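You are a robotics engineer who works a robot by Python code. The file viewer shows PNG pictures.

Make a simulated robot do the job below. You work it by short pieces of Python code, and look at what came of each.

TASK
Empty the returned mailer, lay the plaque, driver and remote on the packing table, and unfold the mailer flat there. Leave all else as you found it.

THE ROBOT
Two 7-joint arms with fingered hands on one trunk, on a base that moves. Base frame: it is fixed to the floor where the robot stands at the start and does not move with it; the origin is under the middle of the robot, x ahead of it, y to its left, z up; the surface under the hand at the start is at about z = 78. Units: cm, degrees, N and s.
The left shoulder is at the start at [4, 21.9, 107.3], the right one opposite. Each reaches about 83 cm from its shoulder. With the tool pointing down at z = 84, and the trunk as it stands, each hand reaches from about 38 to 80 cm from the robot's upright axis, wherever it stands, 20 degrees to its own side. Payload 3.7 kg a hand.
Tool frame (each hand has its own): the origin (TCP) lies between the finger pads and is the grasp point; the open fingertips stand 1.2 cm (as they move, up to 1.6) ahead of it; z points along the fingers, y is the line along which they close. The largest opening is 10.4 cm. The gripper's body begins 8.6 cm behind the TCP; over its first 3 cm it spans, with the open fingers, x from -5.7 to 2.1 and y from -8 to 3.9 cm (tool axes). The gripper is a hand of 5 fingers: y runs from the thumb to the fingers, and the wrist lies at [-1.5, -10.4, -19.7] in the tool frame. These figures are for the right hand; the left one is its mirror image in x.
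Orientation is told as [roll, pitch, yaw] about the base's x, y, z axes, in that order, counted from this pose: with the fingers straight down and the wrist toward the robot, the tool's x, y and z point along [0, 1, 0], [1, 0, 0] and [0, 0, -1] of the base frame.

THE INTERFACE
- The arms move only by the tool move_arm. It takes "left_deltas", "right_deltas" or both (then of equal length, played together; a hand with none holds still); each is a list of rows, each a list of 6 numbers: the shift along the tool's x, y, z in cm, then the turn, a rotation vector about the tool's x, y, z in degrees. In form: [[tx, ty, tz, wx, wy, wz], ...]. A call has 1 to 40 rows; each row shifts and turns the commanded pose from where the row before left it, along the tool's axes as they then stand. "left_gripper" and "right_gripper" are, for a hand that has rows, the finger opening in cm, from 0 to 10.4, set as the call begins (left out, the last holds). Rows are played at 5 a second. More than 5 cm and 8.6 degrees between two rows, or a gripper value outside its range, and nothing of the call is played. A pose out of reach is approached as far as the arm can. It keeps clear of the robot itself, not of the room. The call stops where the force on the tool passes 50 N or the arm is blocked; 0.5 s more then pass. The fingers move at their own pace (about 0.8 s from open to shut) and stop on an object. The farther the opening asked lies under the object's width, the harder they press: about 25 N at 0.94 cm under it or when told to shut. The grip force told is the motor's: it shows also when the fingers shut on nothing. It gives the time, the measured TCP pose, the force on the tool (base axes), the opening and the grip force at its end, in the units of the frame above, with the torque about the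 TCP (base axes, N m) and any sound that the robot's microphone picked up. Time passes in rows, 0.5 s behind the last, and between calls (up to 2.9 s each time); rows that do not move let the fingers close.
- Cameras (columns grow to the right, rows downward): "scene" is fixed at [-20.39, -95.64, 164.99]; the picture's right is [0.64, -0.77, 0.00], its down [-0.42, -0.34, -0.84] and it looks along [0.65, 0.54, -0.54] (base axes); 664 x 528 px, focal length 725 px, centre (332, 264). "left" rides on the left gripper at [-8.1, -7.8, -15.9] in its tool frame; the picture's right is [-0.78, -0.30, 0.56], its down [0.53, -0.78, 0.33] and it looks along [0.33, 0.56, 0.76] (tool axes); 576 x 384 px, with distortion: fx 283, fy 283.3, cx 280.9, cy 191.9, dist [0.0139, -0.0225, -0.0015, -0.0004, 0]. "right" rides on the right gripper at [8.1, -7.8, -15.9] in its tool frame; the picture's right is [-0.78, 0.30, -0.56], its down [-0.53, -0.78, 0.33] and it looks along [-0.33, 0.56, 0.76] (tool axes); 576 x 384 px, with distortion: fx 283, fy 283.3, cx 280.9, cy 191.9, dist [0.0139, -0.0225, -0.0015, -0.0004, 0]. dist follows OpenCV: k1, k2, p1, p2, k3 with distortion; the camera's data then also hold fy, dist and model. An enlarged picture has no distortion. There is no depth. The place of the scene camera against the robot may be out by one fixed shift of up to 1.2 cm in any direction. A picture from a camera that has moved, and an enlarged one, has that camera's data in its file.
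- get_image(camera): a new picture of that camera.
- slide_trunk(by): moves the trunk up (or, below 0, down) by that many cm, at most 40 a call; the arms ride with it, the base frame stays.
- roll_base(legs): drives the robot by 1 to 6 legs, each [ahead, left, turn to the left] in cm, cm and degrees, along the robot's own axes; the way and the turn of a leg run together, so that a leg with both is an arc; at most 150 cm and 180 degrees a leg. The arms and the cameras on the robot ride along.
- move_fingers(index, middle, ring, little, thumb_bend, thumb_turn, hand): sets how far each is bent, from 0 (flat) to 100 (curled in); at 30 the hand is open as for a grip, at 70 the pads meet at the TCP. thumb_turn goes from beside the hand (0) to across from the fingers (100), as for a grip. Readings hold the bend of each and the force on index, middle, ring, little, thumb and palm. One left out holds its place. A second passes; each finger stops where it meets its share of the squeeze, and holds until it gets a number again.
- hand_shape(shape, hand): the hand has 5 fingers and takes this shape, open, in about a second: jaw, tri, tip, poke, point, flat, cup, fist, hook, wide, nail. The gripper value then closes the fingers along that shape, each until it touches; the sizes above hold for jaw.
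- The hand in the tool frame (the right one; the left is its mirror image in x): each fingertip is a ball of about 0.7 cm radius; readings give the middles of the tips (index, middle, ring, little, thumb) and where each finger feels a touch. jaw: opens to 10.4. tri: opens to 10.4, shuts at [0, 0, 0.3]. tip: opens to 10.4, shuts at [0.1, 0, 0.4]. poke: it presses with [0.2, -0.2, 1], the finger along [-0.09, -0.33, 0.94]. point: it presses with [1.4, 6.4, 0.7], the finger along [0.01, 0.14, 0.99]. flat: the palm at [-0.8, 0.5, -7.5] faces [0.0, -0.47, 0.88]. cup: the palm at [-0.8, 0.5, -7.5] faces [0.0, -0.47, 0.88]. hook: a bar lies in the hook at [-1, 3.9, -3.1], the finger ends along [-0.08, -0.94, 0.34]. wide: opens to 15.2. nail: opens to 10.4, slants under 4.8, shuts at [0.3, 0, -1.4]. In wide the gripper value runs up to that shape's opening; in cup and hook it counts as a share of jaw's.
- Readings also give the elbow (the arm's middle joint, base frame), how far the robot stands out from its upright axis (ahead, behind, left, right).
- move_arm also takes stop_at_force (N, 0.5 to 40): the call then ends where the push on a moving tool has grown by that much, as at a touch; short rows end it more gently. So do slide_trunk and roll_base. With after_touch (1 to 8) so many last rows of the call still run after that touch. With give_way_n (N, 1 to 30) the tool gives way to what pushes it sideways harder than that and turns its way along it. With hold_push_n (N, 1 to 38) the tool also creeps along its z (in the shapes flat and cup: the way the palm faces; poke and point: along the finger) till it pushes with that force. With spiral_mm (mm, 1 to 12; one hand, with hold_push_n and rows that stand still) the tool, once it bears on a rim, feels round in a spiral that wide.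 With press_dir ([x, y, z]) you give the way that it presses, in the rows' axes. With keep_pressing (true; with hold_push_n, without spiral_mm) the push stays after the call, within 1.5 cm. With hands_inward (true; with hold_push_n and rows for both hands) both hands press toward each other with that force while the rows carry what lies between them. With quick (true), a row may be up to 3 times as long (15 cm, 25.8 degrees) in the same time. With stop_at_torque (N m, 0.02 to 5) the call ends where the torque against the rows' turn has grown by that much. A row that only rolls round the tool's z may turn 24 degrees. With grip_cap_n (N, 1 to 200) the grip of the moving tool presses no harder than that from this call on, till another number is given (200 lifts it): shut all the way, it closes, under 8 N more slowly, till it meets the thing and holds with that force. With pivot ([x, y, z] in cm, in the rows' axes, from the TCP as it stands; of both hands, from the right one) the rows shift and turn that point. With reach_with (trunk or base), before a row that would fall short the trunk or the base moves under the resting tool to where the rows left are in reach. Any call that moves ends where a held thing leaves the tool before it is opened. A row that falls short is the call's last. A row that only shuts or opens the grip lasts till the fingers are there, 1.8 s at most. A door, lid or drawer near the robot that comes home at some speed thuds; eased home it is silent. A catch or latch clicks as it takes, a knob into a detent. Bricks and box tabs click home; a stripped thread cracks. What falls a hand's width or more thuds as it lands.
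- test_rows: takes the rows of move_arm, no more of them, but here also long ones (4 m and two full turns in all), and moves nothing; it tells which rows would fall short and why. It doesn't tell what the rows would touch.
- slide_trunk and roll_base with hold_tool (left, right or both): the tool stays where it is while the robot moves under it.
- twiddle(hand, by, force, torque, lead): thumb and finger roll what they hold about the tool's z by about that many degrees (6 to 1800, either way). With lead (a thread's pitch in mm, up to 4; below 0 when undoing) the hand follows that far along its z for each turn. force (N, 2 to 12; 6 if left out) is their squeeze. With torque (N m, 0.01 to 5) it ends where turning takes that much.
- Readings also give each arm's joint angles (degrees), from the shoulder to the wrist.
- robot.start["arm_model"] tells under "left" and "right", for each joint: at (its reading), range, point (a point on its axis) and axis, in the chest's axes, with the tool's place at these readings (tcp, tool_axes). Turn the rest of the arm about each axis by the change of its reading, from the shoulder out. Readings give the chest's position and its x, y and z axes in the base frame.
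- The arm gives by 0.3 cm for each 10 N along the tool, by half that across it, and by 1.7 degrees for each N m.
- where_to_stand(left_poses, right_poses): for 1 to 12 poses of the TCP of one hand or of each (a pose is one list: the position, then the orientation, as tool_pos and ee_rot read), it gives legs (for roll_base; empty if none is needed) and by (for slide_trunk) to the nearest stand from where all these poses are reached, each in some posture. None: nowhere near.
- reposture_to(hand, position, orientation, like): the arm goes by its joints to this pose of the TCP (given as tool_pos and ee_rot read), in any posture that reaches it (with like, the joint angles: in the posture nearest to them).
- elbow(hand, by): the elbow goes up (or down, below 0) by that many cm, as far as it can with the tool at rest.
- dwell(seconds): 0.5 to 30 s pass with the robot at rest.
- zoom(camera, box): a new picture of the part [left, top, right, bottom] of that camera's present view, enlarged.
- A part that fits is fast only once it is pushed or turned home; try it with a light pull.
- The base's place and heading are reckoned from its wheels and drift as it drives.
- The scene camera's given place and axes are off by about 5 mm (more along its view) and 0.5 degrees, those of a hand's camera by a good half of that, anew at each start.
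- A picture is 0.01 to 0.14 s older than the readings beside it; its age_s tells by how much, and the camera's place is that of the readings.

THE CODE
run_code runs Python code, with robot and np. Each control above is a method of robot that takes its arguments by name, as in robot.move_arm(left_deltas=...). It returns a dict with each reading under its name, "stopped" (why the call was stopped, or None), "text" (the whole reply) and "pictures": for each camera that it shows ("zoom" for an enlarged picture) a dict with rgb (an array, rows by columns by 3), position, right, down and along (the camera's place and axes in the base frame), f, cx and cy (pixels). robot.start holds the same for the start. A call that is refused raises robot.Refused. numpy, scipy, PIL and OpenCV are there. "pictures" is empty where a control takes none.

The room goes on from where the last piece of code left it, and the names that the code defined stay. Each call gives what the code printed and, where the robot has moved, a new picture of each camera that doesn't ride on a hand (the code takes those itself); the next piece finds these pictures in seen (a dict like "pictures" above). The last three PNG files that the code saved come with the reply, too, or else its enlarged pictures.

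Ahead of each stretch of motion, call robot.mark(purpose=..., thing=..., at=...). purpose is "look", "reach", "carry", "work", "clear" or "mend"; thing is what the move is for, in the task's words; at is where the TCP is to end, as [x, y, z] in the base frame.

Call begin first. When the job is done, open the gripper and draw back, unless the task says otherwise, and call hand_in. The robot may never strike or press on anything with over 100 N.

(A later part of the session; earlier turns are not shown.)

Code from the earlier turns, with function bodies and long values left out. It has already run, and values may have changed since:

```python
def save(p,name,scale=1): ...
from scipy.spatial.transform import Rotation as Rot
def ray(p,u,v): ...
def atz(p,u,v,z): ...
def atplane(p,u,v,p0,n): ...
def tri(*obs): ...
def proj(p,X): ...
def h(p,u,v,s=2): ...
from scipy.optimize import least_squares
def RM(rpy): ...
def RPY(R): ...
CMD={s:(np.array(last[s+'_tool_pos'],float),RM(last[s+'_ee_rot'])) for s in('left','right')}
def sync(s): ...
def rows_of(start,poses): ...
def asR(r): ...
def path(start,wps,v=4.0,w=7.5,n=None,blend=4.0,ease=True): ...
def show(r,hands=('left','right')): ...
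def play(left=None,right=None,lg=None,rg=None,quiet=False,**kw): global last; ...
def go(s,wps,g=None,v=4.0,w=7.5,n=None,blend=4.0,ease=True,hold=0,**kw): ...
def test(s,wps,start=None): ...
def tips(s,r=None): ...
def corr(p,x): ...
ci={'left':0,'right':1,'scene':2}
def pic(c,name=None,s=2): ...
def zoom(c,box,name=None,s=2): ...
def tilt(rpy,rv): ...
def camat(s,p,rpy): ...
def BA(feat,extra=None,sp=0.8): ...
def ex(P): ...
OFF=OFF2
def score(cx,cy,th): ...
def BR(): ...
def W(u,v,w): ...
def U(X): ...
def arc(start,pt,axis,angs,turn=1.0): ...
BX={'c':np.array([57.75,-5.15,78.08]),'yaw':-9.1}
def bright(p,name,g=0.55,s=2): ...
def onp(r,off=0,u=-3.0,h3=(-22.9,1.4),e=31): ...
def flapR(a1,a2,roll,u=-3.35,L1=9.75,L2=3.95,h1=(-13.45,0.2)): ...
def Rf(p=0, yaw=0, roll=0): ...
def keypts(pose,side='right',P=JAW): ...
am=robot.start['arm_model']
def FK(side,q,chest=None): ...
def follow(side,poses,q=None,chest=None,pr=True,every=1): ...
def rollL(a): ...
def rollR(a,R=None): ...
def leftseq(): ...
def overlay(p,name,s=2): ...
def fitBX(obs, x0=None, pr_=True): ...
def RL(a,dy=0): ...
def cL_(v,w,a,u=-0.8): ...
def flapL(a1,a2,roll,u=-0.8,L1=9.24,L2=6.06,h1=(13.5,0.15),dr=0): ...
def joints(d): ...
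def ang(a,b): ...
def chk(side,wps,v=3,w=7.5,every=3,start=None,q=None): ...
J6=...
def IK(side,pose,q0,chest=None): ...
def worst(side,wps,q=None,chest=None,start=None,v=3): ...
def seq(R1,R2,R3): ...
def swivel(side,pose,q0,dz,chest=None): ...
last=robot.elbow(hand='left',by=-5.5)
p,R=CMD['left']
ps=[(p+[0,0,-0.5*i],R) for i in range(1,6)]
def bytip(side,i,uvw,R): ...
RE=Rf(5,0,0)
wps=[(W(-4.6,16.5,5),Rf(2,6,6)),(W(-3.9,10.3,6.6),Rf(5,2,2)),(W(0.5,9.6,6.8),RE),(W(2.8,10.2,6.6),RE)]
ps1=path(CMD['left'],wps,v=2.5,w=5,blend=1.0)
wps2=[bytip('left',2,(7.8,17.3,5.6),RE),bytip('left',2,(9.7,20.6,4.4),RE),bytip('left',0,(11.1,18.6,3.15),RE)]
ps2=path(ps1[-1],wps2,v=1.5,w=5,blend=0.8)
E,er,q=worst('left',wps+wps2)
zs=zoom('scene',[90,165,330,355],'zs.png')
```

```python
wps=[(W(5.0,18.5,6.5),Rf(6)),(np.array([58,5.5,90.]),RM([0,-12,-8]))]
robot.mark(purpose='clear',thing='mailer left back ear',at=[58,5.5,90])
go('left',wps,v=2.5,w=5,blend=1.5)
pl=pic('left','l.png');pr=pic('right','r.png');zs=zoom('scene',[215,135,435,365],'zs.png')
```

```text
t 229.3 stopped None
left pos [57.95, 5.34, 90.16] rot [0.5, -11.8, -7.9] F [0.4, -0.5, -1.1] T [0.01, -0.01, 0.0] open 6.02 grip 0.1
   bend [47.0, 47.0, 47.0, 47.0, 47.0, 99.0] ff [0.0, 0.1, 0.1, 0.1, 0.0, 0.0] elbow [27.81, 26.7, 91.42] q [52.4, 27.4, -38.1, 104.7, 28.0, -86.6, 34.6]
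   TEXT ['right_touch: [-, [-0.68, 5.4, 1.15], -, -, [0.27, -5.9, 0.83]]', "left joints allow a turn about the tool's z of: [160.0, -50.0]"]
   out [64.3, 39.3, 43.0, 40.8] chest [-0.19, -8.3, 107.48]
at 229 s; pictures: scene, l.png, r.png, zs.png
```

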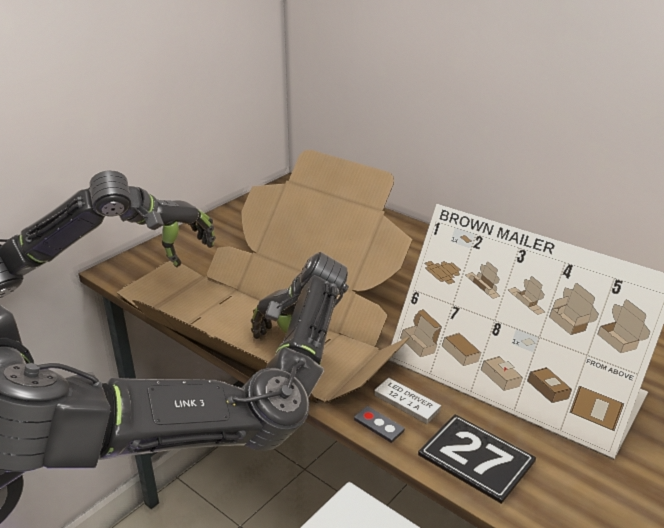

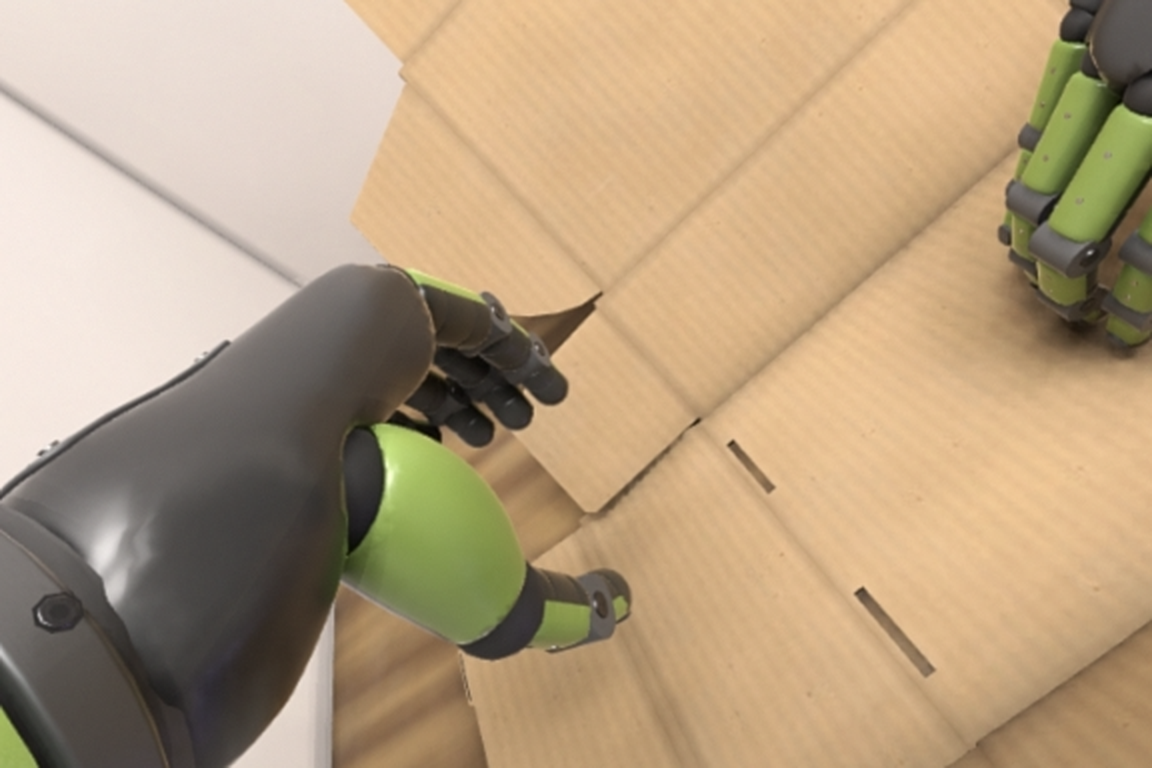

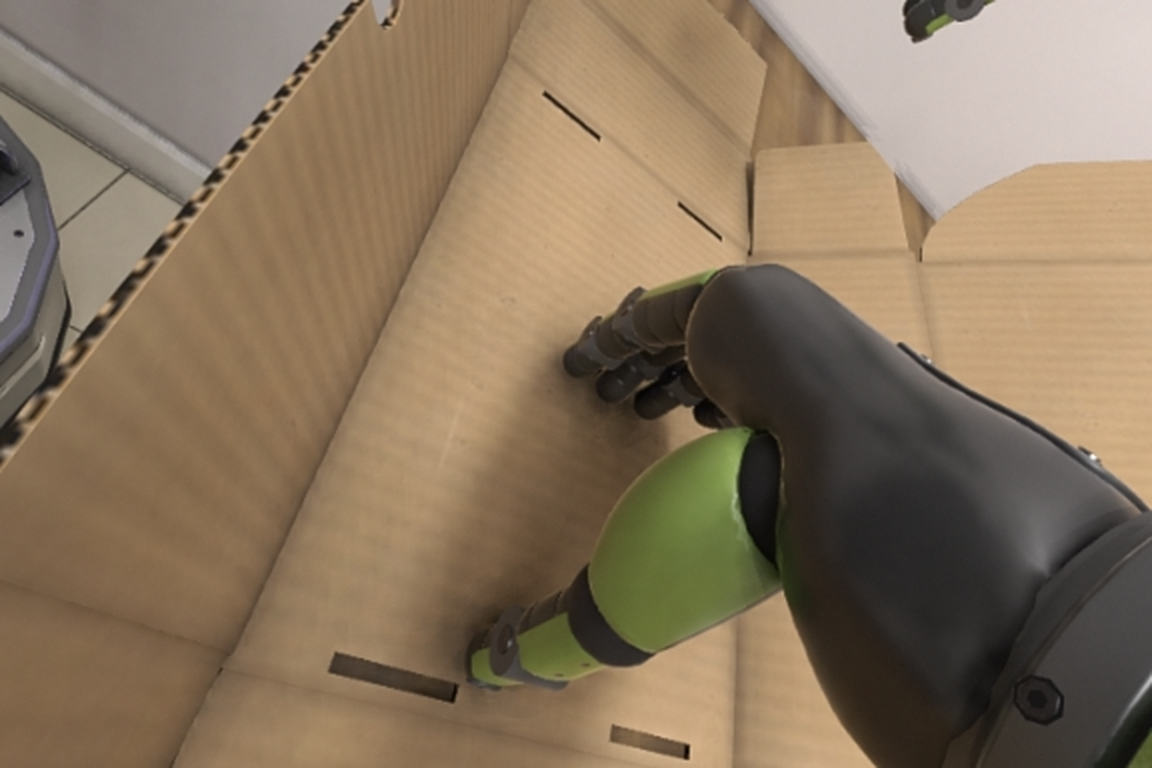

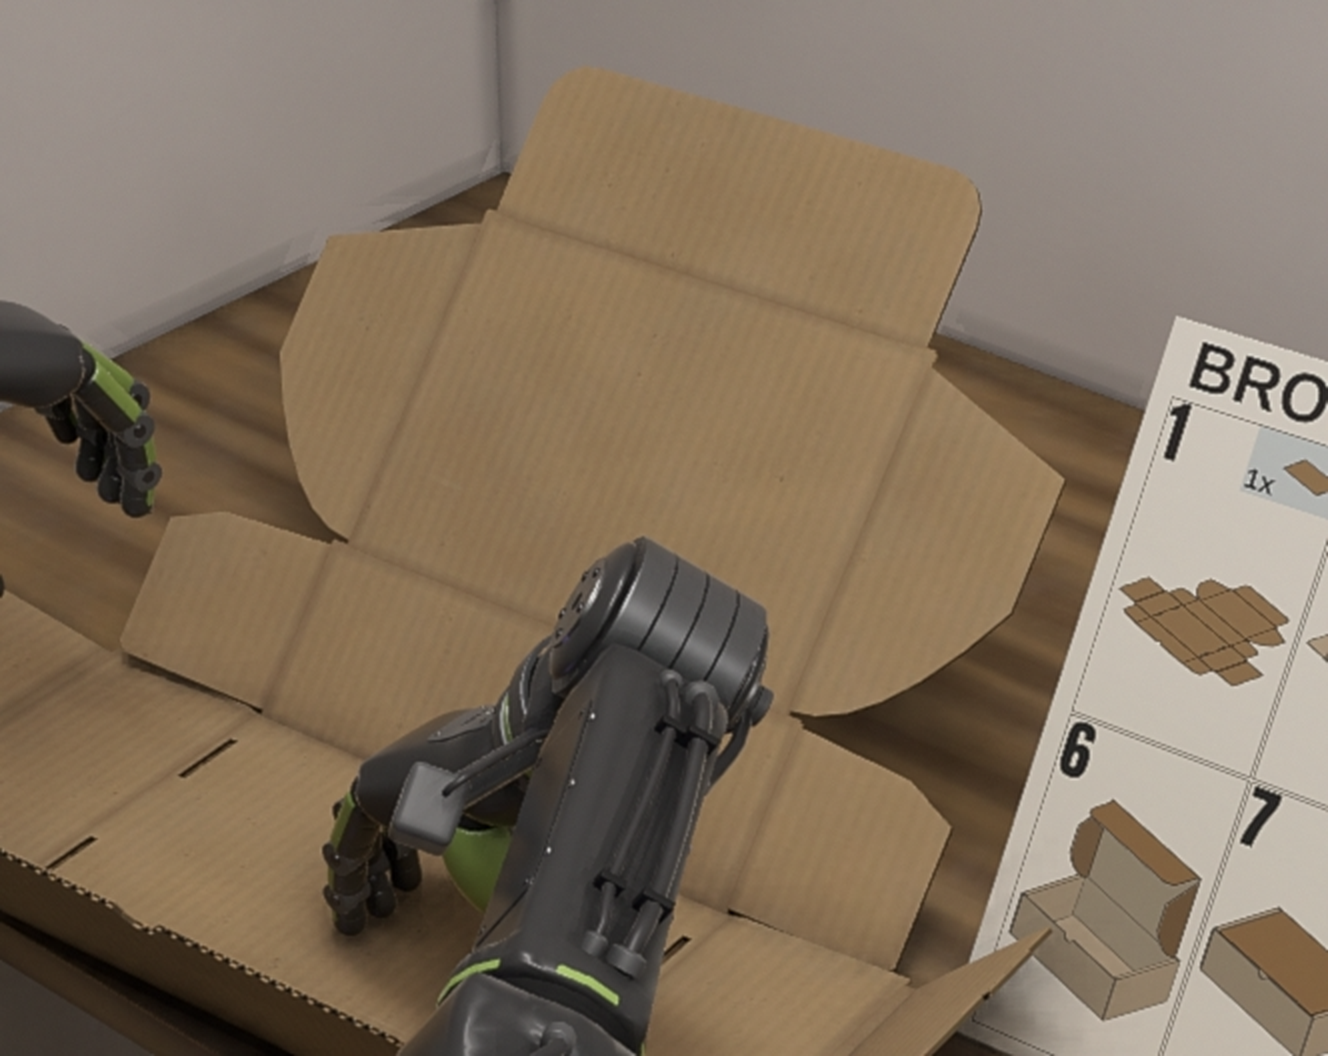

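```python
xr=fitBX([(pr,(334,652),(-6.45,-12.35,.29)),(pr,(457,686),(-2.9,-12.35,.29)),(pr,(613,725),(2.9,-12.35,.29)),(pr,(690,746),(6.45,-12.35,.29)),(pr,(544,93),(-6.45,12.5,.29)),(pr,(600,138),(-2.9,12.5,.29)),(pr,(679,203),(2.9,12.5,.29)),(pr,(721,238),(6.45,12.5,.29))])
xl=fitBX([(pl,(731,442),(6.45,12.5,.29)),(pl,(772,489),(2.9,12.5,.29)),(pl,(860,592),(-2.9,12.5,.29)),(pl,(930,673),(-6.45,12.5,.29)),(pl,(1000,162),(8.75,None,.29)),(pl,(1150,625),(-8.75,None,.29))])
xs=fitBX([(zs,(235,741),(6.45,12.5,.29)),(zs,(182,775),(2.9,12.5,.29)),(zs,(93,838),(-2.9,12.5,.29)),(zs,(688,938),(6.45,-12.5,.29)),(zs,(730,912),(8.75,-13.3,.29)),(zs,(261,710),(8.75,13.3,.29))])
J=joints({'lid corner':[h(zs,486,211),h(pl,400,75)],'dust':[h(zs,329,237),h(pl,350,220)],'wall top':[h(zs,348,541),h(pl,601,293)],'ear low':[h(zs,122,640),h(pl,585,510)]})
d=J['lid corner']-np.array([8.8,0,0.29]);lam=np.arctan2(d[0],d[2]);print('lean',np.degrees(lam))
nrm=BR()@np.array([np.cos(lam),0,-np.sin(lam)])
for nm,uv in{'lidL':(486,211),'lidR':(936,351),'tuckL0':(499,211),'tuckL1':(545,95),'tuckL2':(600,68),'tuckR1':(980,205),'tuckR0':(928,345),'dustL':(329,237),'dustL2':(280,355),'dustR':(1063,482),'dustR2':(1011,613)}.items():
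    X=U(atplane(*h(zs,*uv),W(8.8,0,0.29),nrm));print(nm,round(8.8+np.hypot(X[0]-8.8,X[2]-.29),1),round(X[1],1))
```

```text
fit [ 58.11 -11.81   4.64] res [-0.06 -0.19 -0.01 -0.24 -0.01 -0.22  0.04 -0.26  0.04  0.11  0.04  0.22
  0.01  0.29 -0.05  0.29]
fit [ 57.9  -11.62   4.06] res [-0.07  0.   -0.01 -0.01 -0.02  0.01  0.07 -0.   -0.01  0.04]
fit [ 57.74 -12.21   4.23] res [-0.16  0.07 -0.02  0.21 -0.03  0.13 -0.06 -0.38  0.14 -0.    0.13 -0.02]
lid corner [25.68 12.68 19.46] [0.09, 0.09]
dust [23.17 20.44 16.95] [0.14, 0.14]
wall top [14.84 12.75  6.71] [0.13, 0.13]
ear low [ 8.43 21.76  1.13] [0.09, 0.09]
lean 41.373695088154655
lidL 34.3 12.6
lidR 34.5 -12.2
tuckL0 34.5 11.9
tuckL1 40.4 12.1
tuckL2 42.3 9.8
tuckR1 41.2 -11.4
tuckR0 34.6 -11.7
dustL 30.7 20.5
dustL2 24.6 20.4
dustR 30.8 -20.1
dustR2 24.9 -20.2
at 229 s; pictures: none, as the robot has not moved
```

```python
from PIL import Image
s0=corr(dict(robot.start['pictures']['scene']),OFF[ci['scene']])
Image.fromarray(s0['rgb'][180:290,270:410]).resize((1120,880),Image.LANCZOS).save('a.png')
Image.fromarray(s0['rgb']).resize((1328,1056),Image.LANCZOS).save('b.png')
zz=zoom('scene',[150,200,400,420])
print(atz(*h(zz,990,153),78.08).round(1),atz(*h(zz,948,174),78.08).round(1))
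X=atz(*h(zz,990,153),78.08);print(atplane(*h(zz,990,135),X,[1,0,0]).round(1),atz(*h(zz,865,80),79.2).round(1))
```

```text
[99.9  0.2 78.1] [96.8  0.5 78.1]
[99.9  0.2 79.1] [100.2   8.8  79.2]
at 229 s; pictures: a.png, b.png
```

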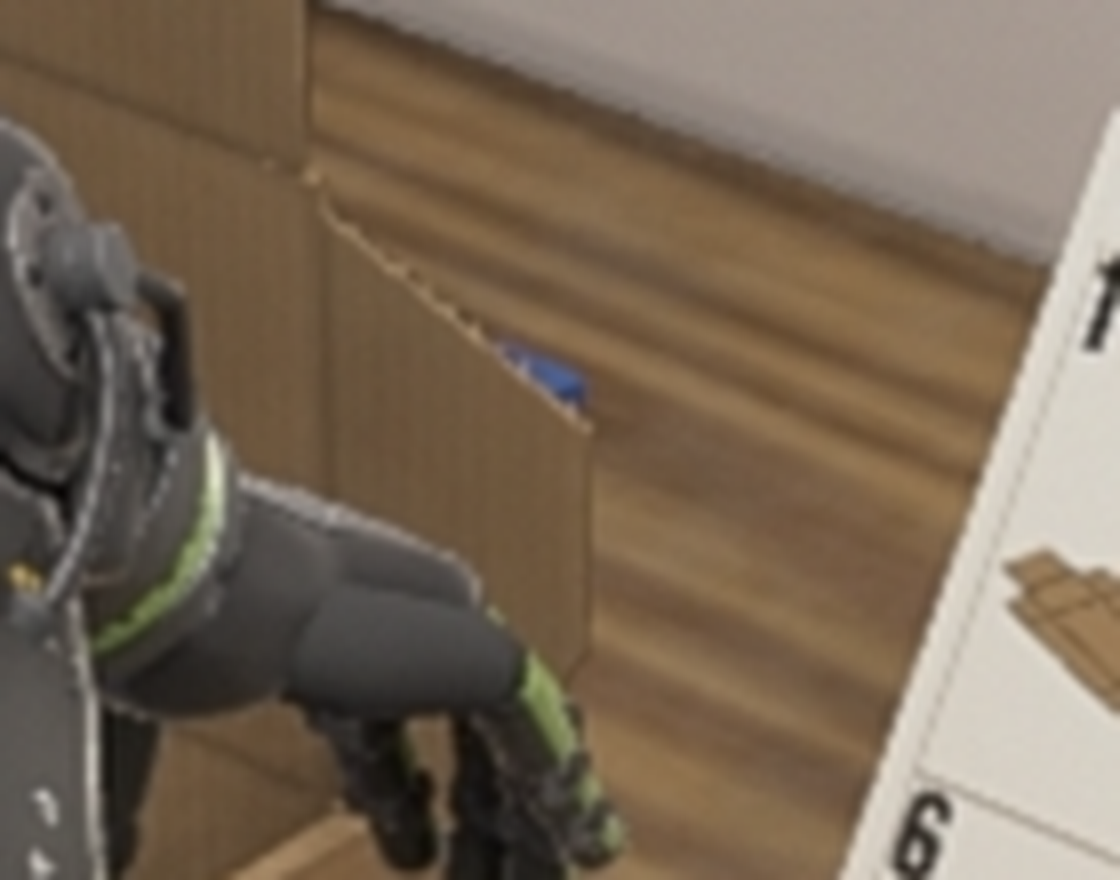

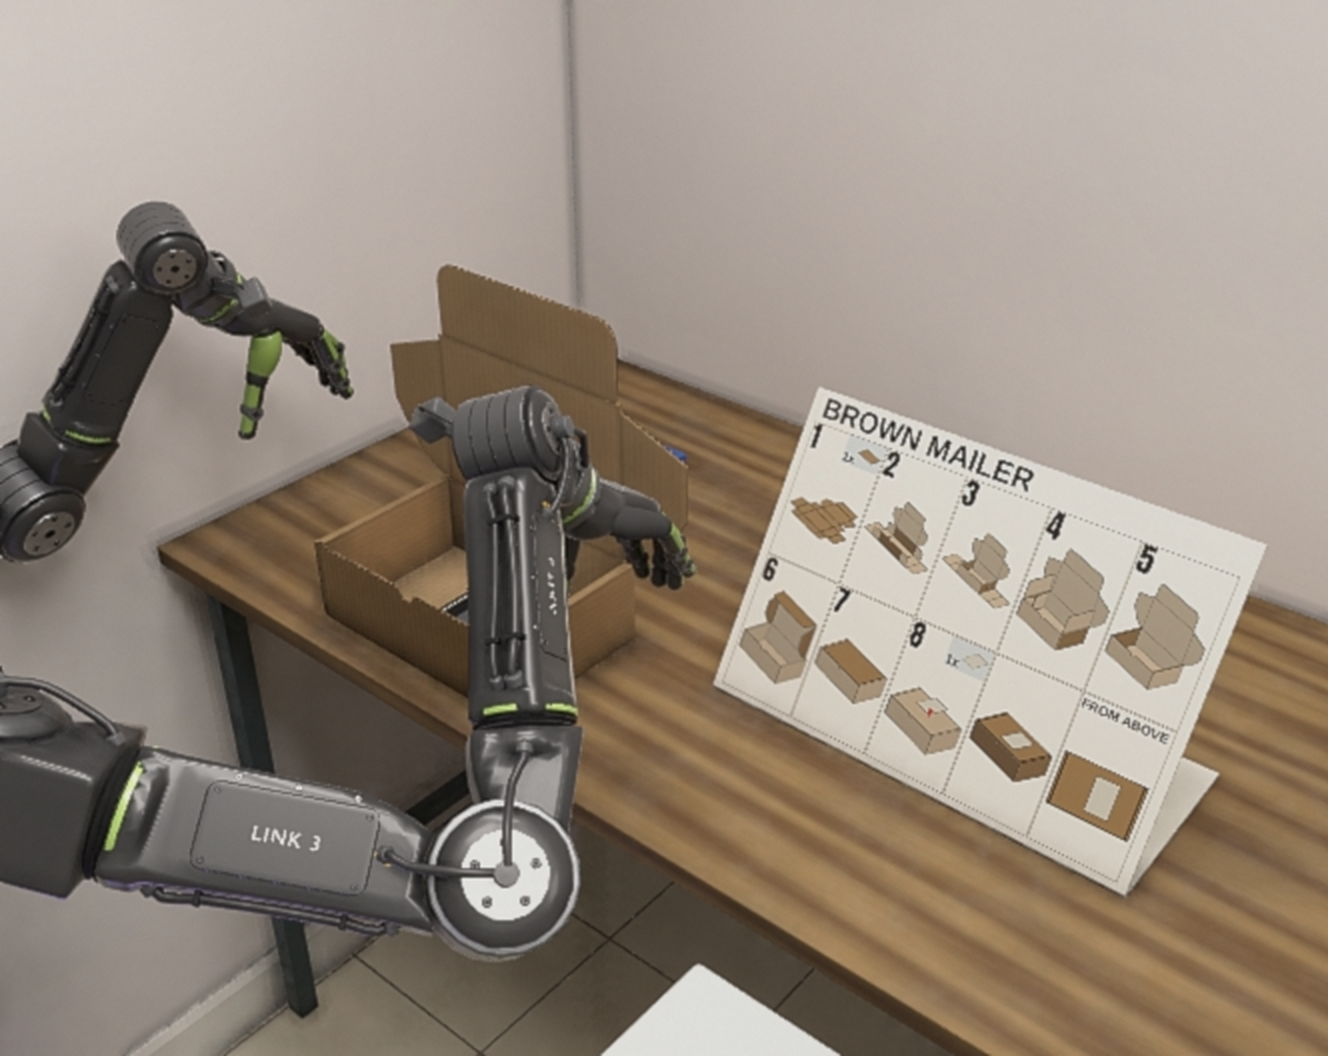

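```python
BX['c']=np.array([57.95,-11.85,78.08]);BX['yaw']=4.3
sync('right');p,R=CMD['right'];c0=BX['c'].copy();y0=BX['yaw'];c1=np.array([57.05,-5.85,78.08]);y1=-9.5
def dragpose(t):
    Q=Rot.from_euler('z',(y1-y0)*t,degrees=True).as_matrix();return (c0+(c1-c0)*t+Q@(p-c0),Q@R)
N=12;ts=[(1-np.cos(np.pi*i/N))/2 for i in range(1,N+1)]
ps=[(p,R)]+[dragpose(t) for t in ts]
robot.mark(purpose='carry',thing='mailer',at=[float(x) for x in ps[-1][0]])
play(right=ps,hold_push_n=10,keep_pressing=True);show(last,['left'])
BX['c']=c1;BX['yaw']=y1
pl=pic('left');overlay(pl,'l.png');pr=pic('right');overlay(pr,'r.png');zs=zoom('scene',[100,120,440,400],'zs.png')
```

```text
t 232.4 stopped None
right pos [54.51, -12.29, 79.33] rot [-0.8, -0.8, 73.5] F [1.0, -3.8, 10.0] T [0.41, -0.16, -0.14] open 8.9 grip 0.2
   bend [36.0, 34.0, 35.0, 36.0, 36.0, 98.0] ff [0.1, 9.4, 0.0, 0.1, 0.7, 0.0] elbow [30.36, -41.7, 93.96] q [60.2, 23.5, -56.7, 78.4, 77.1, -69.2, -31.8]
   TEXT ['right_touch: [-, [-0.76, 5.5, 1.22], -, -, [-0.02, -5.3, 1.02]]', "right joints allow a turn about the tool's z of: [120.0, -60.0]"]
   out [64.5, 39.2, 42.9, 41.0] chest [0.11, -8.47, 107.68]
t 232.4 stopped None
left pos [58.11, 5.2, 90.01] rot [0.1, -12.0, -7.8] F [0.7, 0.0, -0.2] T [-0.01, 0.0, 0.03] open 6.02 grip 0.1
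   bend [47.0, 47.0, 47.0, 47.0, 47.0, 99.0] ff [0.0, 0.1, 0.1, 0.0, 0.0, 0.1] elbow [27.44, 27.25, 90.97] q [52.2, 27.4, -37.9, 104.9, 27.9, -86.2, 34.8]
   TEXT ['right_touch: [-, [-0.76, 5.5, 1.22], -, -, [-0.02, -5.3, 1.02]]', "right joints allow a turn about the tool's z of: [120.0, -60.0]"]
   out [64.5, 39.2, 42.9, 41.0] chest [0.11, -8.47, 107.68]
at 232 s; pictures: scene, l.png, r.png, zs.png
```

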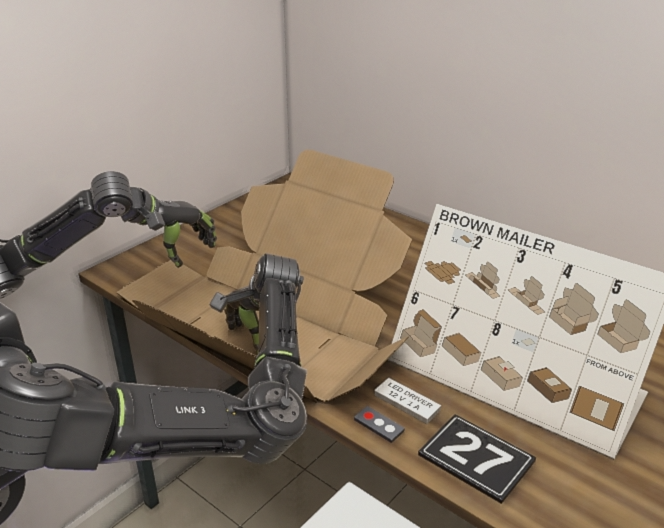

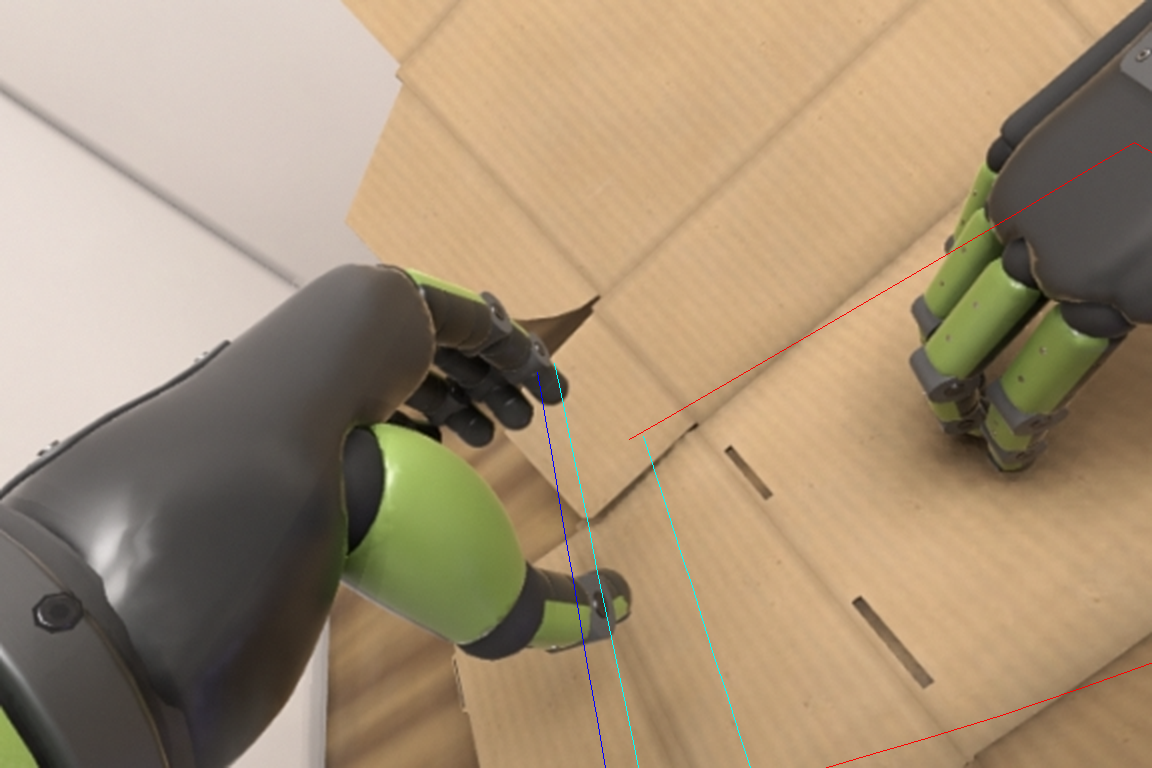

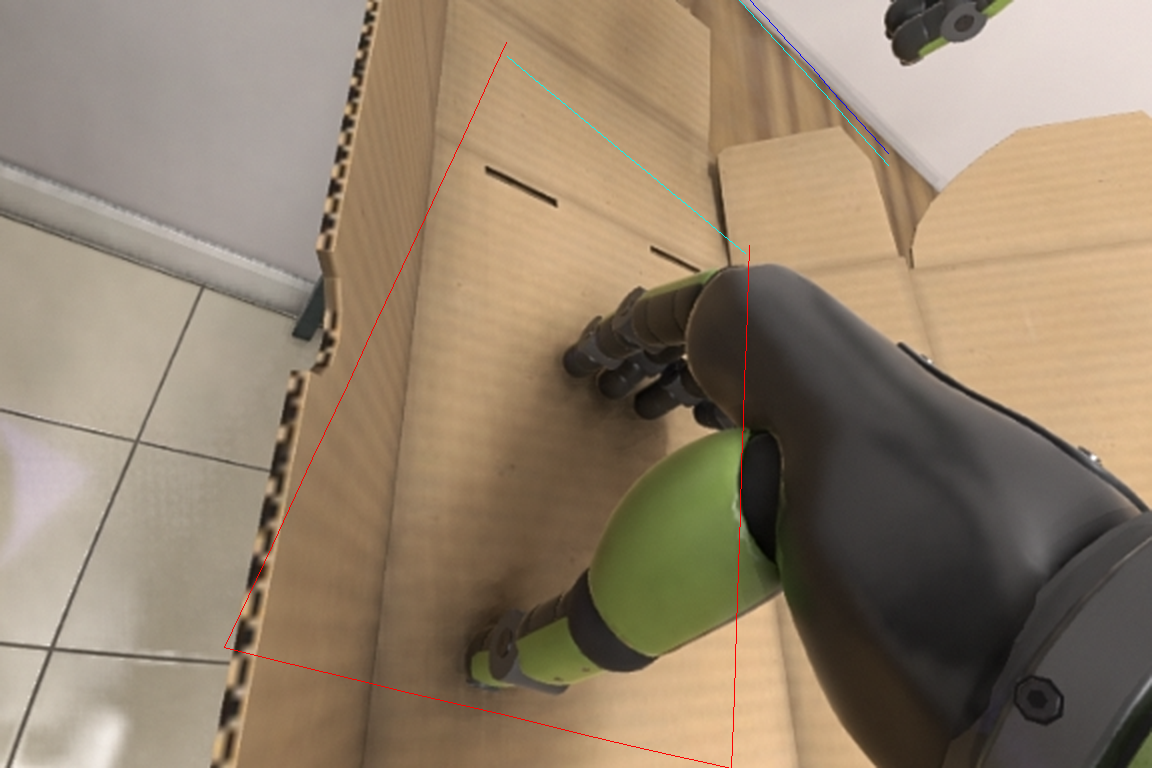

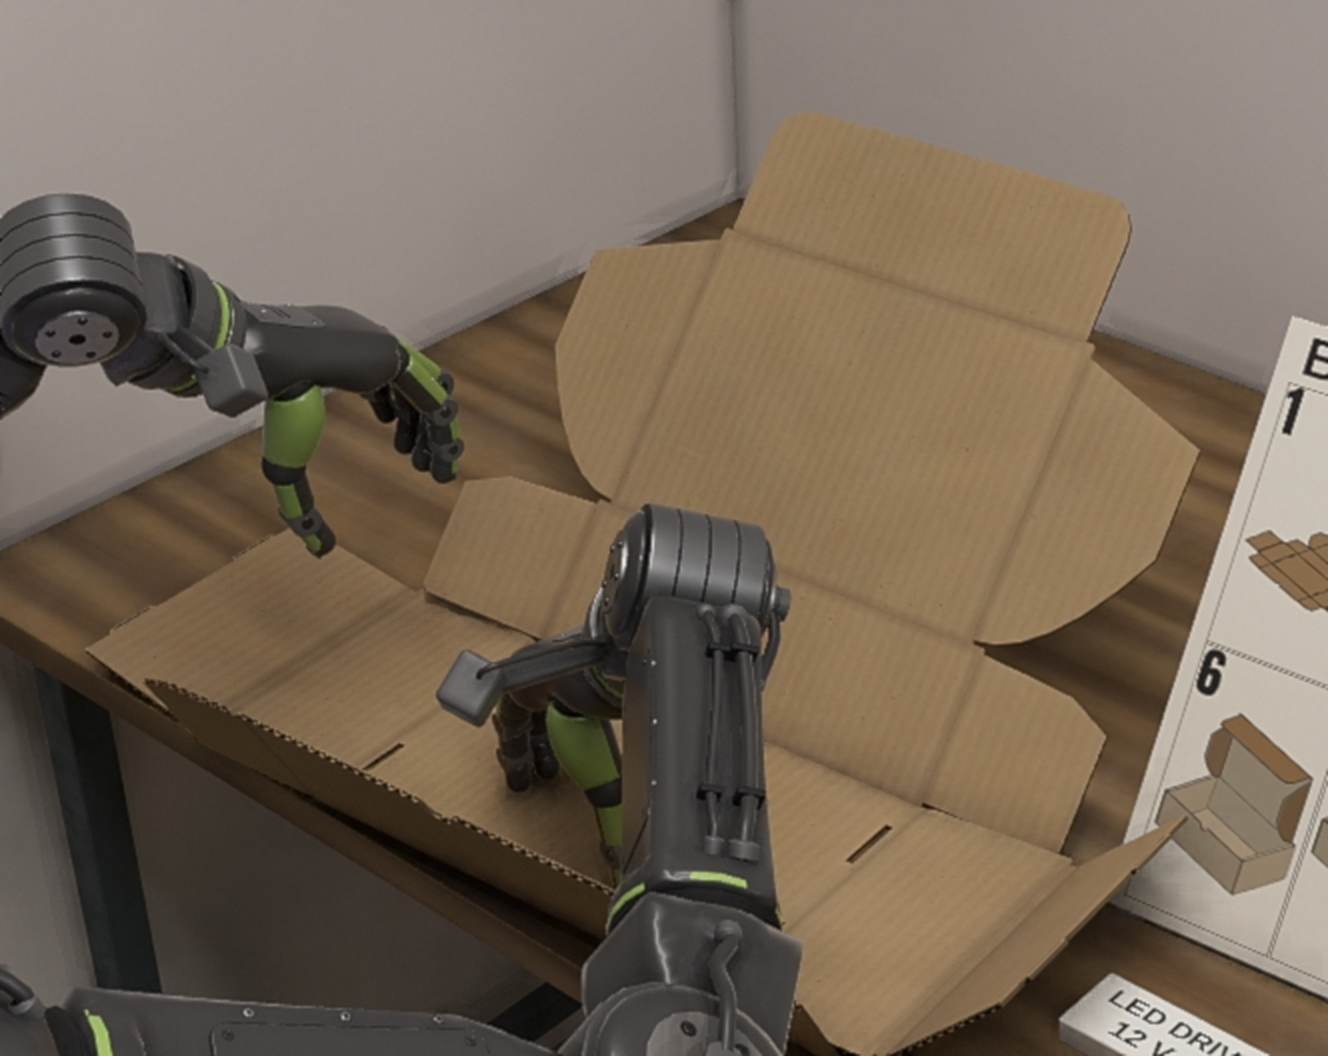

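```python
BX['c']=np.array([57.95,-11.8,78.08]);BX['yaw']=4.3
xl=fitBX([(pl,(728,449),(6.45,12.5,.29)),(pl,(769,496),(2.9,12.5,.29)),(pl,(857,600),(-2.9,12.5,.29)),(pl,(928,685),(-6.45,12.5,.29)),(pl,(1150,633),(-8.75,None,.29))])
xr=fitBX([(pr,(486,168),(-6.45,12.5,.29)),(pr,(557,204),(-2.9,12.5,.29)),(pr,(651,248),(2.9,12.5,.29)),(pr,(365,760),(-8.75,None,.29)),(pr,(400,440),(-8.75,None,.29))])
J=joints({'notch R':[h(zs,455,820),h(pr,297,372)],'notch L':[h(zs,413,800),h(pr,325,245)]})
for uv in[(148,683),(262,725),(600,885)]:
    o,d=ray(*h(zs,*uv));ts=np.linspace(100,160,6000);P=U(o+ts[:,None]*d);r=np.hypot(P[:,0]+8.8,P[:,2]-.15);i=np.where((r[:-1]>8.6)&(r[1:]<=8.6))[0]
    print(uv,P[i].round(2))
def IK(side,pose,q0,chest=None):
    rg=np.array(am[side]['range']);q0=np.clip(np.array(q0,float),rg[:,0]+1e-3,rg[:,1]-1e-3)
    def res(q):
        p,R,_=FK(side,q,chest)
        return np.r_[p-pose[0],Rot.from_matrix(R.T@pose[1]).as_rotvec(degrees=True)*0.3,(q-q0)*0.002,0.004*max(0,13-q[1])*(q[0]<68)]
    r=least_squares(res,q0,bounds=(rg[:,0],rg[:,1]))
    return r.x,np.linalg.norm(r.fun[:6])
def wallpt(s,lam,v): l=np.radians(lam);return W(-8.8-s*np.sin(l),v,0.15+s*np.cos(l))
sync('right');sync('left')
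S=[(wallpt(12,26,4),Rf(22)),(wallpt(6.2,26,4),Rf(24))]
BX['c']=c1;BX['yaw']=y1
S+=[(wallpt(6.2,26,4),Rf(24)),(wallpt(6.2,65,4),Rf(45)),(wallpt(7,100,4)+[-3,0,-2],Rf(40)),(W(0,4,8),Rf(20)),(W(8,4,1.5),Rf(5))]
E,er,q=worst('left',S);print(er);print(E[::2].round(0))
E,er,q=worst('right',[(np.array([54,-14,88.]),rollR(0)),(np.array([51,-32,93.]),rollR(20)),(W(-3,-32,7.5),rollR(46)),flapR(6,33,46),flapR(50,50,52),flapR(80,55,50)]);print(er);print(E[::2].round(0))
BX['c']=np.array([57.95,-11.8,78.08]);BX['yaw']=4.3
```

```text
fit [ 58.04 -11.48   4.65] res [-0.13 -0.02 -0.03 -0.04  0.02  0.01  0.05  0.05  0.09]
fit [ 58.03 -11.33   4.76] res [ 0.02  0.03  0.03 -0.06 -0.05  0.02  0.   -0.01]
notch R [-12.69  -0.94   7.27] [0.27, 0.27]
notch L [-12.79   1.5    7.5 ] [0.17, 0.17]
(148, 683) [[-13.4   19.17   7.42]]
(262, 725) [[-12.88  11.42   7.72]]
(600, 885) [[-12.79 -10.42   7.78]]
0.0005903693842976885
[[  27.   27.   91.   43.    7.  107.  -88.]
 [  27.   24.   89.   38.    2.  106.  -96.]
 [  27.   21.   88.   32.   -3.  105. -105.]
 [  28.   17.   88.   27.   -8.  104. -115.]
 [  27.   18.   87.   28.   -8.   99. -107.]
 [  25.   26.   87.   29.   -1.   98.  -94.]
 [  21.   32.   89.   27.    5.   95.  -79.]
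 [  16.   34.   86.   23.    5.   88.  -70.]
 [  13.   34.   85.   20.    6.   84.  -70.]
 [  16.   33.   86.   23.    5.   87.  -71.]
 [  21.   32.   88.   29.    4.   92.  -73.]
 [  25.   30.   90.   35.    3.   96.  -73.]
 [  28.   27.   93.   42.    2.  101.  -73.]
 [  31.   24.   94.   49.    1.  100.  -69.]
 [  32.   20.   95.   54.    0.   98.  -65.]]
0.0002527237853148688
[[ 31. -41.  95.  53. -23. 100. -71.]
 [ 32. -42.  97.  54. -24. 106. -79.]
 [ 30. -45.  98.  53. -30. 108. -81.]
 [ 27. -49.  97.  52. -38. 108. -81.]
 [ 24. -52.  97.  50. -45. 108. -84.]
 [ 21. -54.  95.  49. -52. 104. -83.]
 [ 18. -54.  91.  47. -57.  94. -86.]
 [ 18. -52.  89.  47. -55.  89. -84.]
 [ 18. -51.  88.  48. -51.  90. -79.]
 [ 19. -50.  89.  48. -48.  94. -75.]
 [ 21. -49.  89.  49. -44.  96. -69.]]
at 232 s; pictures: none, as the robot has not moved
```

```python
BX['c']=np.array([58.0,-11.45,78.08]);BX['yaw']=4.65
p,R=CMD['right']
rw=[(p+[0,-0.5,7.0],RM([0,0,68])),(W(-7.5,-3,13.5),Rf(10,35)),(wallpt(13.5,28,-4),Rf(24,3)),(wallpt(10.5,28,-4),Rf(24))]
lw=[(np.array([62.5,-0.5,90.]),RM([0,-15,-9.5]))]
pr_=path(CMD['right'],rw,v=3,w=7.5,blend=2.0);pl_=path(CMD['left'],lw,v=1.5,w=3,blend=1.5)
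E,er,q=worst('right',rw+[(wallpt(6,28,-4),Rf(24))]);print(er,E[::2].round(0))
J4=J6.copy();J4[:4,1]=2.7;J4[4,1]=-2.7
for x in pr_: K=keypts(x,P=J4);print(np.round(U(x[0]),1),'thumb',K[4].round(1),'cam',(x[0]+x[1]@J4[10]).round(0))
test('right',pr_)
```

```text
0.0004032529630524996 [[ 31. -41.  95.  53. -23. 100. -70.]
 [ 31. -42.  97.  52. -23. 106. -74.]
 [ 30. -45.  97.  46. -24. 108. -74.]
 [ 29. -47.  96.  41. -23. 109. -78.]
 [ 27. -47.  94.  34. -22. 107. -84.]
 [ 25. -47.  91.  28. -21. 105. -95.]
 [ 24. -46.  89.  27. -20. 101. -96.]
 [ 23. -46.  88.  29. -19.  97. -88.]]
[-3.6 -0.6  2.3] thumb [-4.6 -3.1  2. ] cam [ 44. -18.  96.]
[-3.6 -0.8  5. ] thumb [-4.7 -3.3  4.8] cam [ 44. -17.  99.]
[-3.7 -1.   7.6] thumb [-4.9 -3.5  7.4] cam [ 44. -17. 102.]
[-4.4 -1.4  9.3] thumb [-5.8 -3.7  9. ] cam [ 42. -17. 103.]
[-5.3 -1.9 10.5] thumb [-7.  -4.  10.2] cam [ 41. -16. 104.]
[-6.2 -2.4 11.8] thumb [-8.1 -4.3 11.4] cam [ 39. -15. 104.]
[-7.2 -2.8 13. ] thumb [-9.3 -4.5 12.4] cam [ 37. -14. 105.]
[-8.5 -3.1 13.3] thumb [-10.7  -4.5  12.6] cam [ 36. -14. 105.]
[-10.1  -3.3  13. ] thumb [-12.4  -4.4  12.2] cam [ 34. -13. 104.]
[-11.6  -3.5  12.7] thumb [-14.   -4.4  11.8] cam [ 32. -12. 103.]
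[-13.2  -3.7  12.4] thumb [-15.6  -4.3  11.3] cam [ 30. -11. 102.]
[-14.5  -3.9  12. ] thumb [-16.9  -4.2  10.8] cam [ 29. -10. 101.]
[-14.2  -4.   10.3] thumb [-16.6  -4.    9. ] cam [ 30. -10. 100.]
[-13.7  -4.    9.4] thumb [-16.1  -4.    8.1] cam [ 30. -10.  99.]
every row is in reach
right fingertips at the last pose, as now bent (base frame): [[49.4, -15.4, 88.8], [49.7, -17.1, 88.9], [49.7, -18.8, 89.1], [49.0, -20.3, 90.8], [39.8, -16.9, 84.7]]
at 232 s; pictures: scene
```

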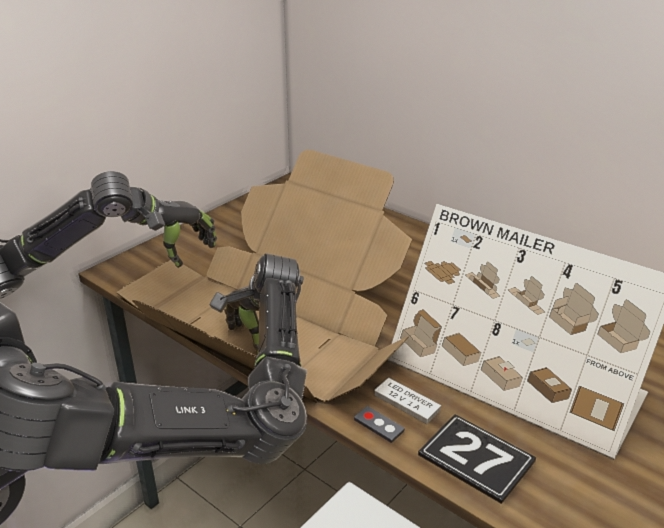

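```python
robot.mark(purpose='reach',thing='mailer front wall',at=[float(x) for x in pr_[-1][0]])
play(left=pl_,right=pr_,rg=4);sync('right')
print(np.round(U(tips('right')),2),np.round(U(last['right_tool_pos']),2))
pl=pic('left');overlay(pl,'l.png');pr=pic('right');overlay(pr,'r.png')
```

```text
t 236.4 stopped None
left pos [62.54, -0.3, 89.76] rot [0.4, -15.0, -9.6] F [-0.2, 0.8, -0.6] T [-0.02, 0.0, 0.03] open 6.02 grip 0.0
   bend [47.0, 47.0, 47.0, 47.0, 47.0, 99.0] ff [0.1, 0.1, 0.1, 0.0, 0.0, 0.0] elbow [29.97, 22.03, 91.85] q [56.1, 18.3, -42.1, 93.6, 22.1, -80.0, 34.2]
right pos [44.45, -16.48, 87.11] rot [-0.9, -23.3, 5.3] F [0.4, -0.2, -0.5] T [0.02, 0.01, -0.01] open 4.07 grip 0.0
   bend [54.0, 54.0, 54.0, 55.0, 54.0, 100.0] ff [0.0, 0.0, 0.1, 0.0, 0.0, 0.0] elbow [25.21, -46.36, 89.7] q [47.7, 33.2, -63.0, 136.6, 4.3, -97.7, 65.2]
   TEXT ["left joints allow a turn about the tool's z of: [110.0, -100.0]", "right joints allow a turn about the tool's z of: [20.0, -270.0]"]
   out [68.5, 39.2, 38.1, 45.1] chest [0.33, -8.42, 107.51]
[[-11.24  -3.23   9.76]
 [-11.19  -4.96   9.75]
 [-11.38  -6.65  10.09]
 [-11.61  -8.22  11.39]
 [-16.33  -3.82   7.65]] [-13.91  -3.91   9.03]
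at 236 s; pictures: scene, l.png, r.png
```

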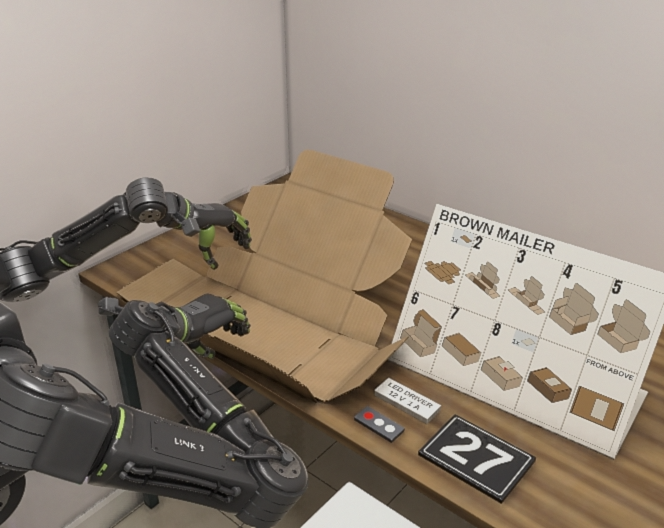

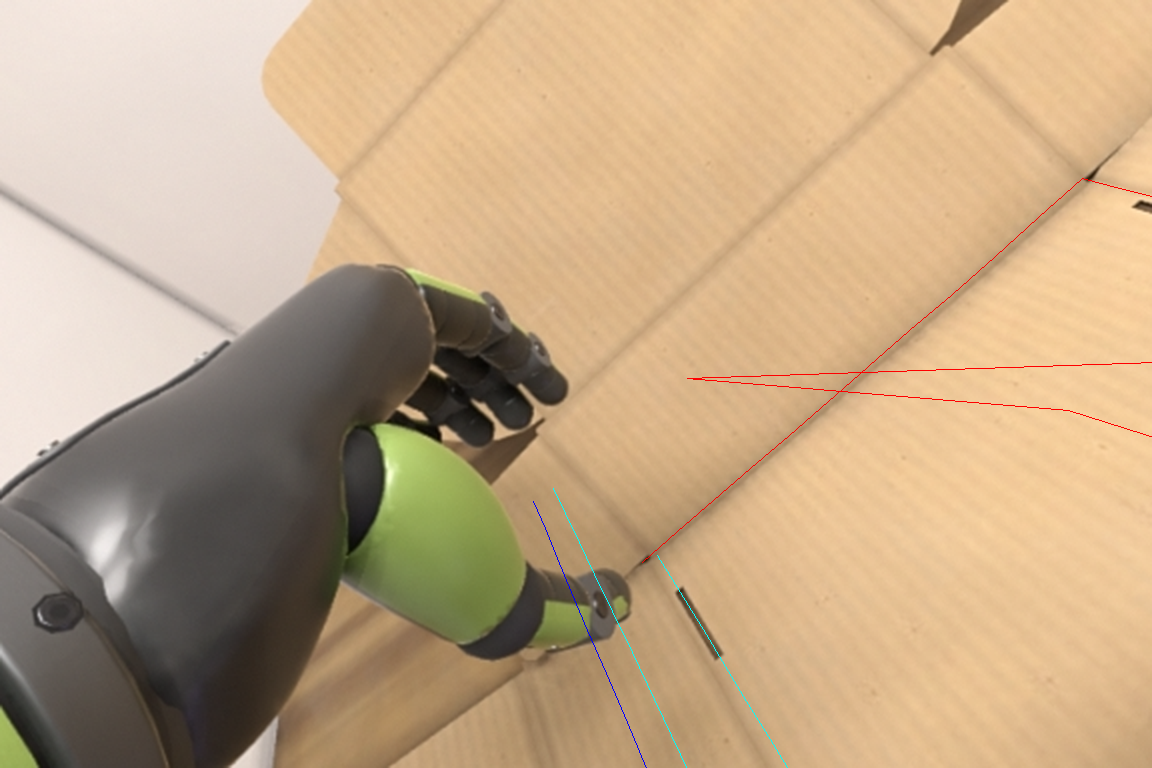

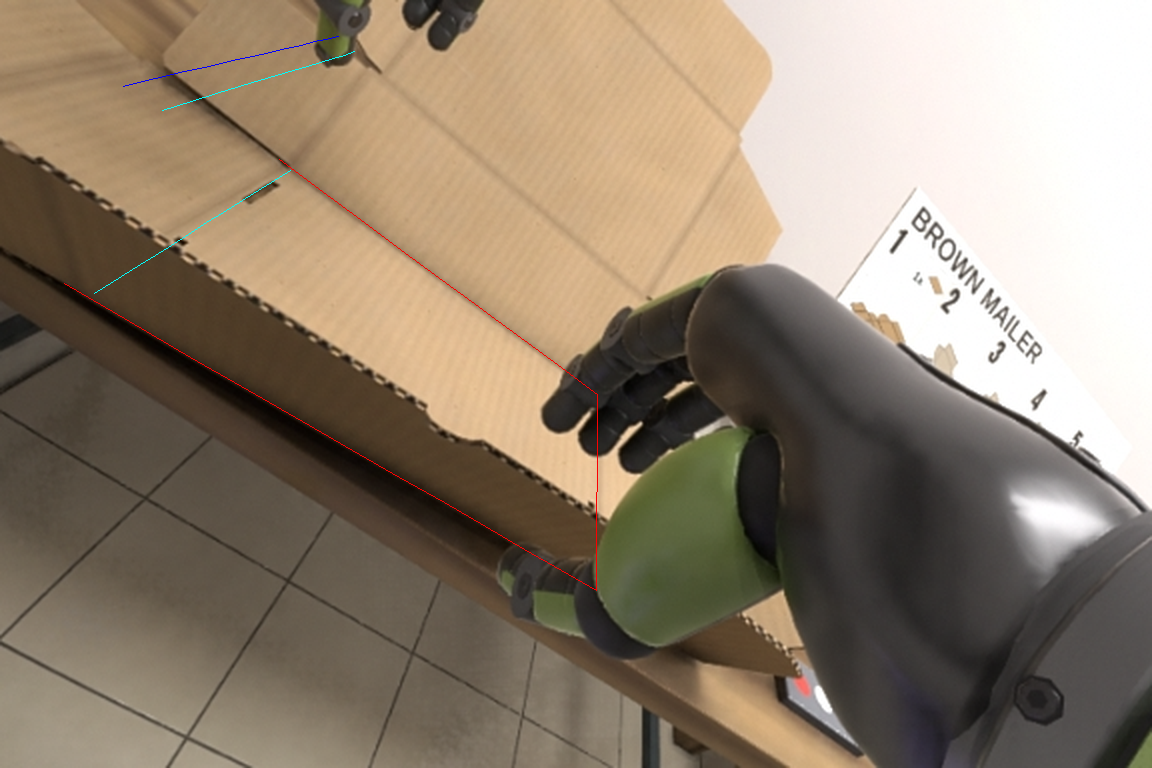

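```python
P=(wallpt(6.0,28,-4),Rf(25))
B0=dict(BX);BX['c']=c1;BX['yaw']=y1
S=[P,(wallpt(6,28,-4),Rf(25)),(wallpt(6,48,-4),Rf(35)),(wallpt(6,68,-4),Rf(42)),(wallpt(6,103,-4)+[-3,0,-1.3],Rf(30))]
test('right',S);E,er,q=worst('right',S);print(er,E[::2].round(0),q.round(0))
BX.update(B0)
robot.mark(purpose='reach',thing='mailer front wall',at=[float(x) for x in P[0]])
go('right',[P],v=1.8,blend=0.8,stop_at_force=5)
if not last['stopped']: play(right=[CMD['right']],rg=0,grip_cap_n=200)
print(np.round(U(tips('right')),2),np.round(U(last['right_tool_pos']),2))
pl=pic('left');pr=pic('right','r.png')
```

```text
every row is in reach
right fingertips at the last pose, as now bent (base frame): [[41.7, -7.2, 76.6], [41.5, -8.9, 76.6], [41.0, -10.5, 76.9], [40.3, -11.9, 78.1], [36.8, -7.0, 73.9]]
0.00032850947271289514 [[  24.  -47.   89.   28.  -19.  100.  -94.]
 [  25.  -43.   87.   28.  -15.   97.  -97.]
 [  27.  -34.   86.   27.   -7.   97. -111.]
 [  26.  -34.   85.   22.   -6.   90. -112.]
 [  24.  -34.   83.   20.   -6.   88. -112.]] [  37.   11.  -89.  117.  -31. -112.   85.]
t 238.5 stopped None
right pos [46.9, -16.47, 83.42] rot [-0.2, -25.0, 4.8] F [0.1, -1.1, 0.2] T [0.0, -0.02, 0.01] open 4.07 grip 0.0
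   bend [54.0, 54.0, 54.0, 55.0, 54.0, 100.0] ff [0.0, 0.0, 0.0, 0.0, 0.1, 0.0] elbow [23.63, -46.86, 89.04] q [44.5, 34.5, -66.2, 130.0, -2.0, -88.1, 68.1]
   TEXT ["right joints allow a turn about the tool's z of: [60.0, -280.0]"]
   out [68.6, 39.2, 38.1, 45.6] chest [0.32, -8.51, 107.79]
t 240.6 stopped None
right pos [46.9, -16.46, 83.44] rot [-0.2, -25.0, 4.8] F [-0.4, -0.1, 0.5] T [-0.03, 0.0, 0.04] open 0.02 grip 24.7
   bend [71.0, 71.0, 70.0, 71.0, 68.0, 100.0] ff [6.5, 3.3, 0.0, 0.9, 10.4, 0.1] elbow [23.63, -46.86, 89.04] q [44.5, 34.5, -66.2, 130.0, -1.9, -88.1, 68.1]
   TEXT ['right_touch: [[0.72, -0.1, 0.46], [-1.09, -0.09, 0.41], -, [-4.19, -0.32, -1.04], [0.0, -0.46, 0.24]]', "right joints allow a turn about the tool's z of: [60.0, -280.0]"]
   out [68.6, 39.2, 38.1, 45.6] chest [0.32, -8.51, 107.79]
[[-10.9   -3.35   5.11]
 [-10.98  -5.19   5.14]
 [-10.85  -6.93   5.68]
 [-11.79  -8.42   6.51]
 [-12.32  -4.11   4.82]] [-11.47  -4.09   5.36]
at 241 s; pictures: scene, r.png
```

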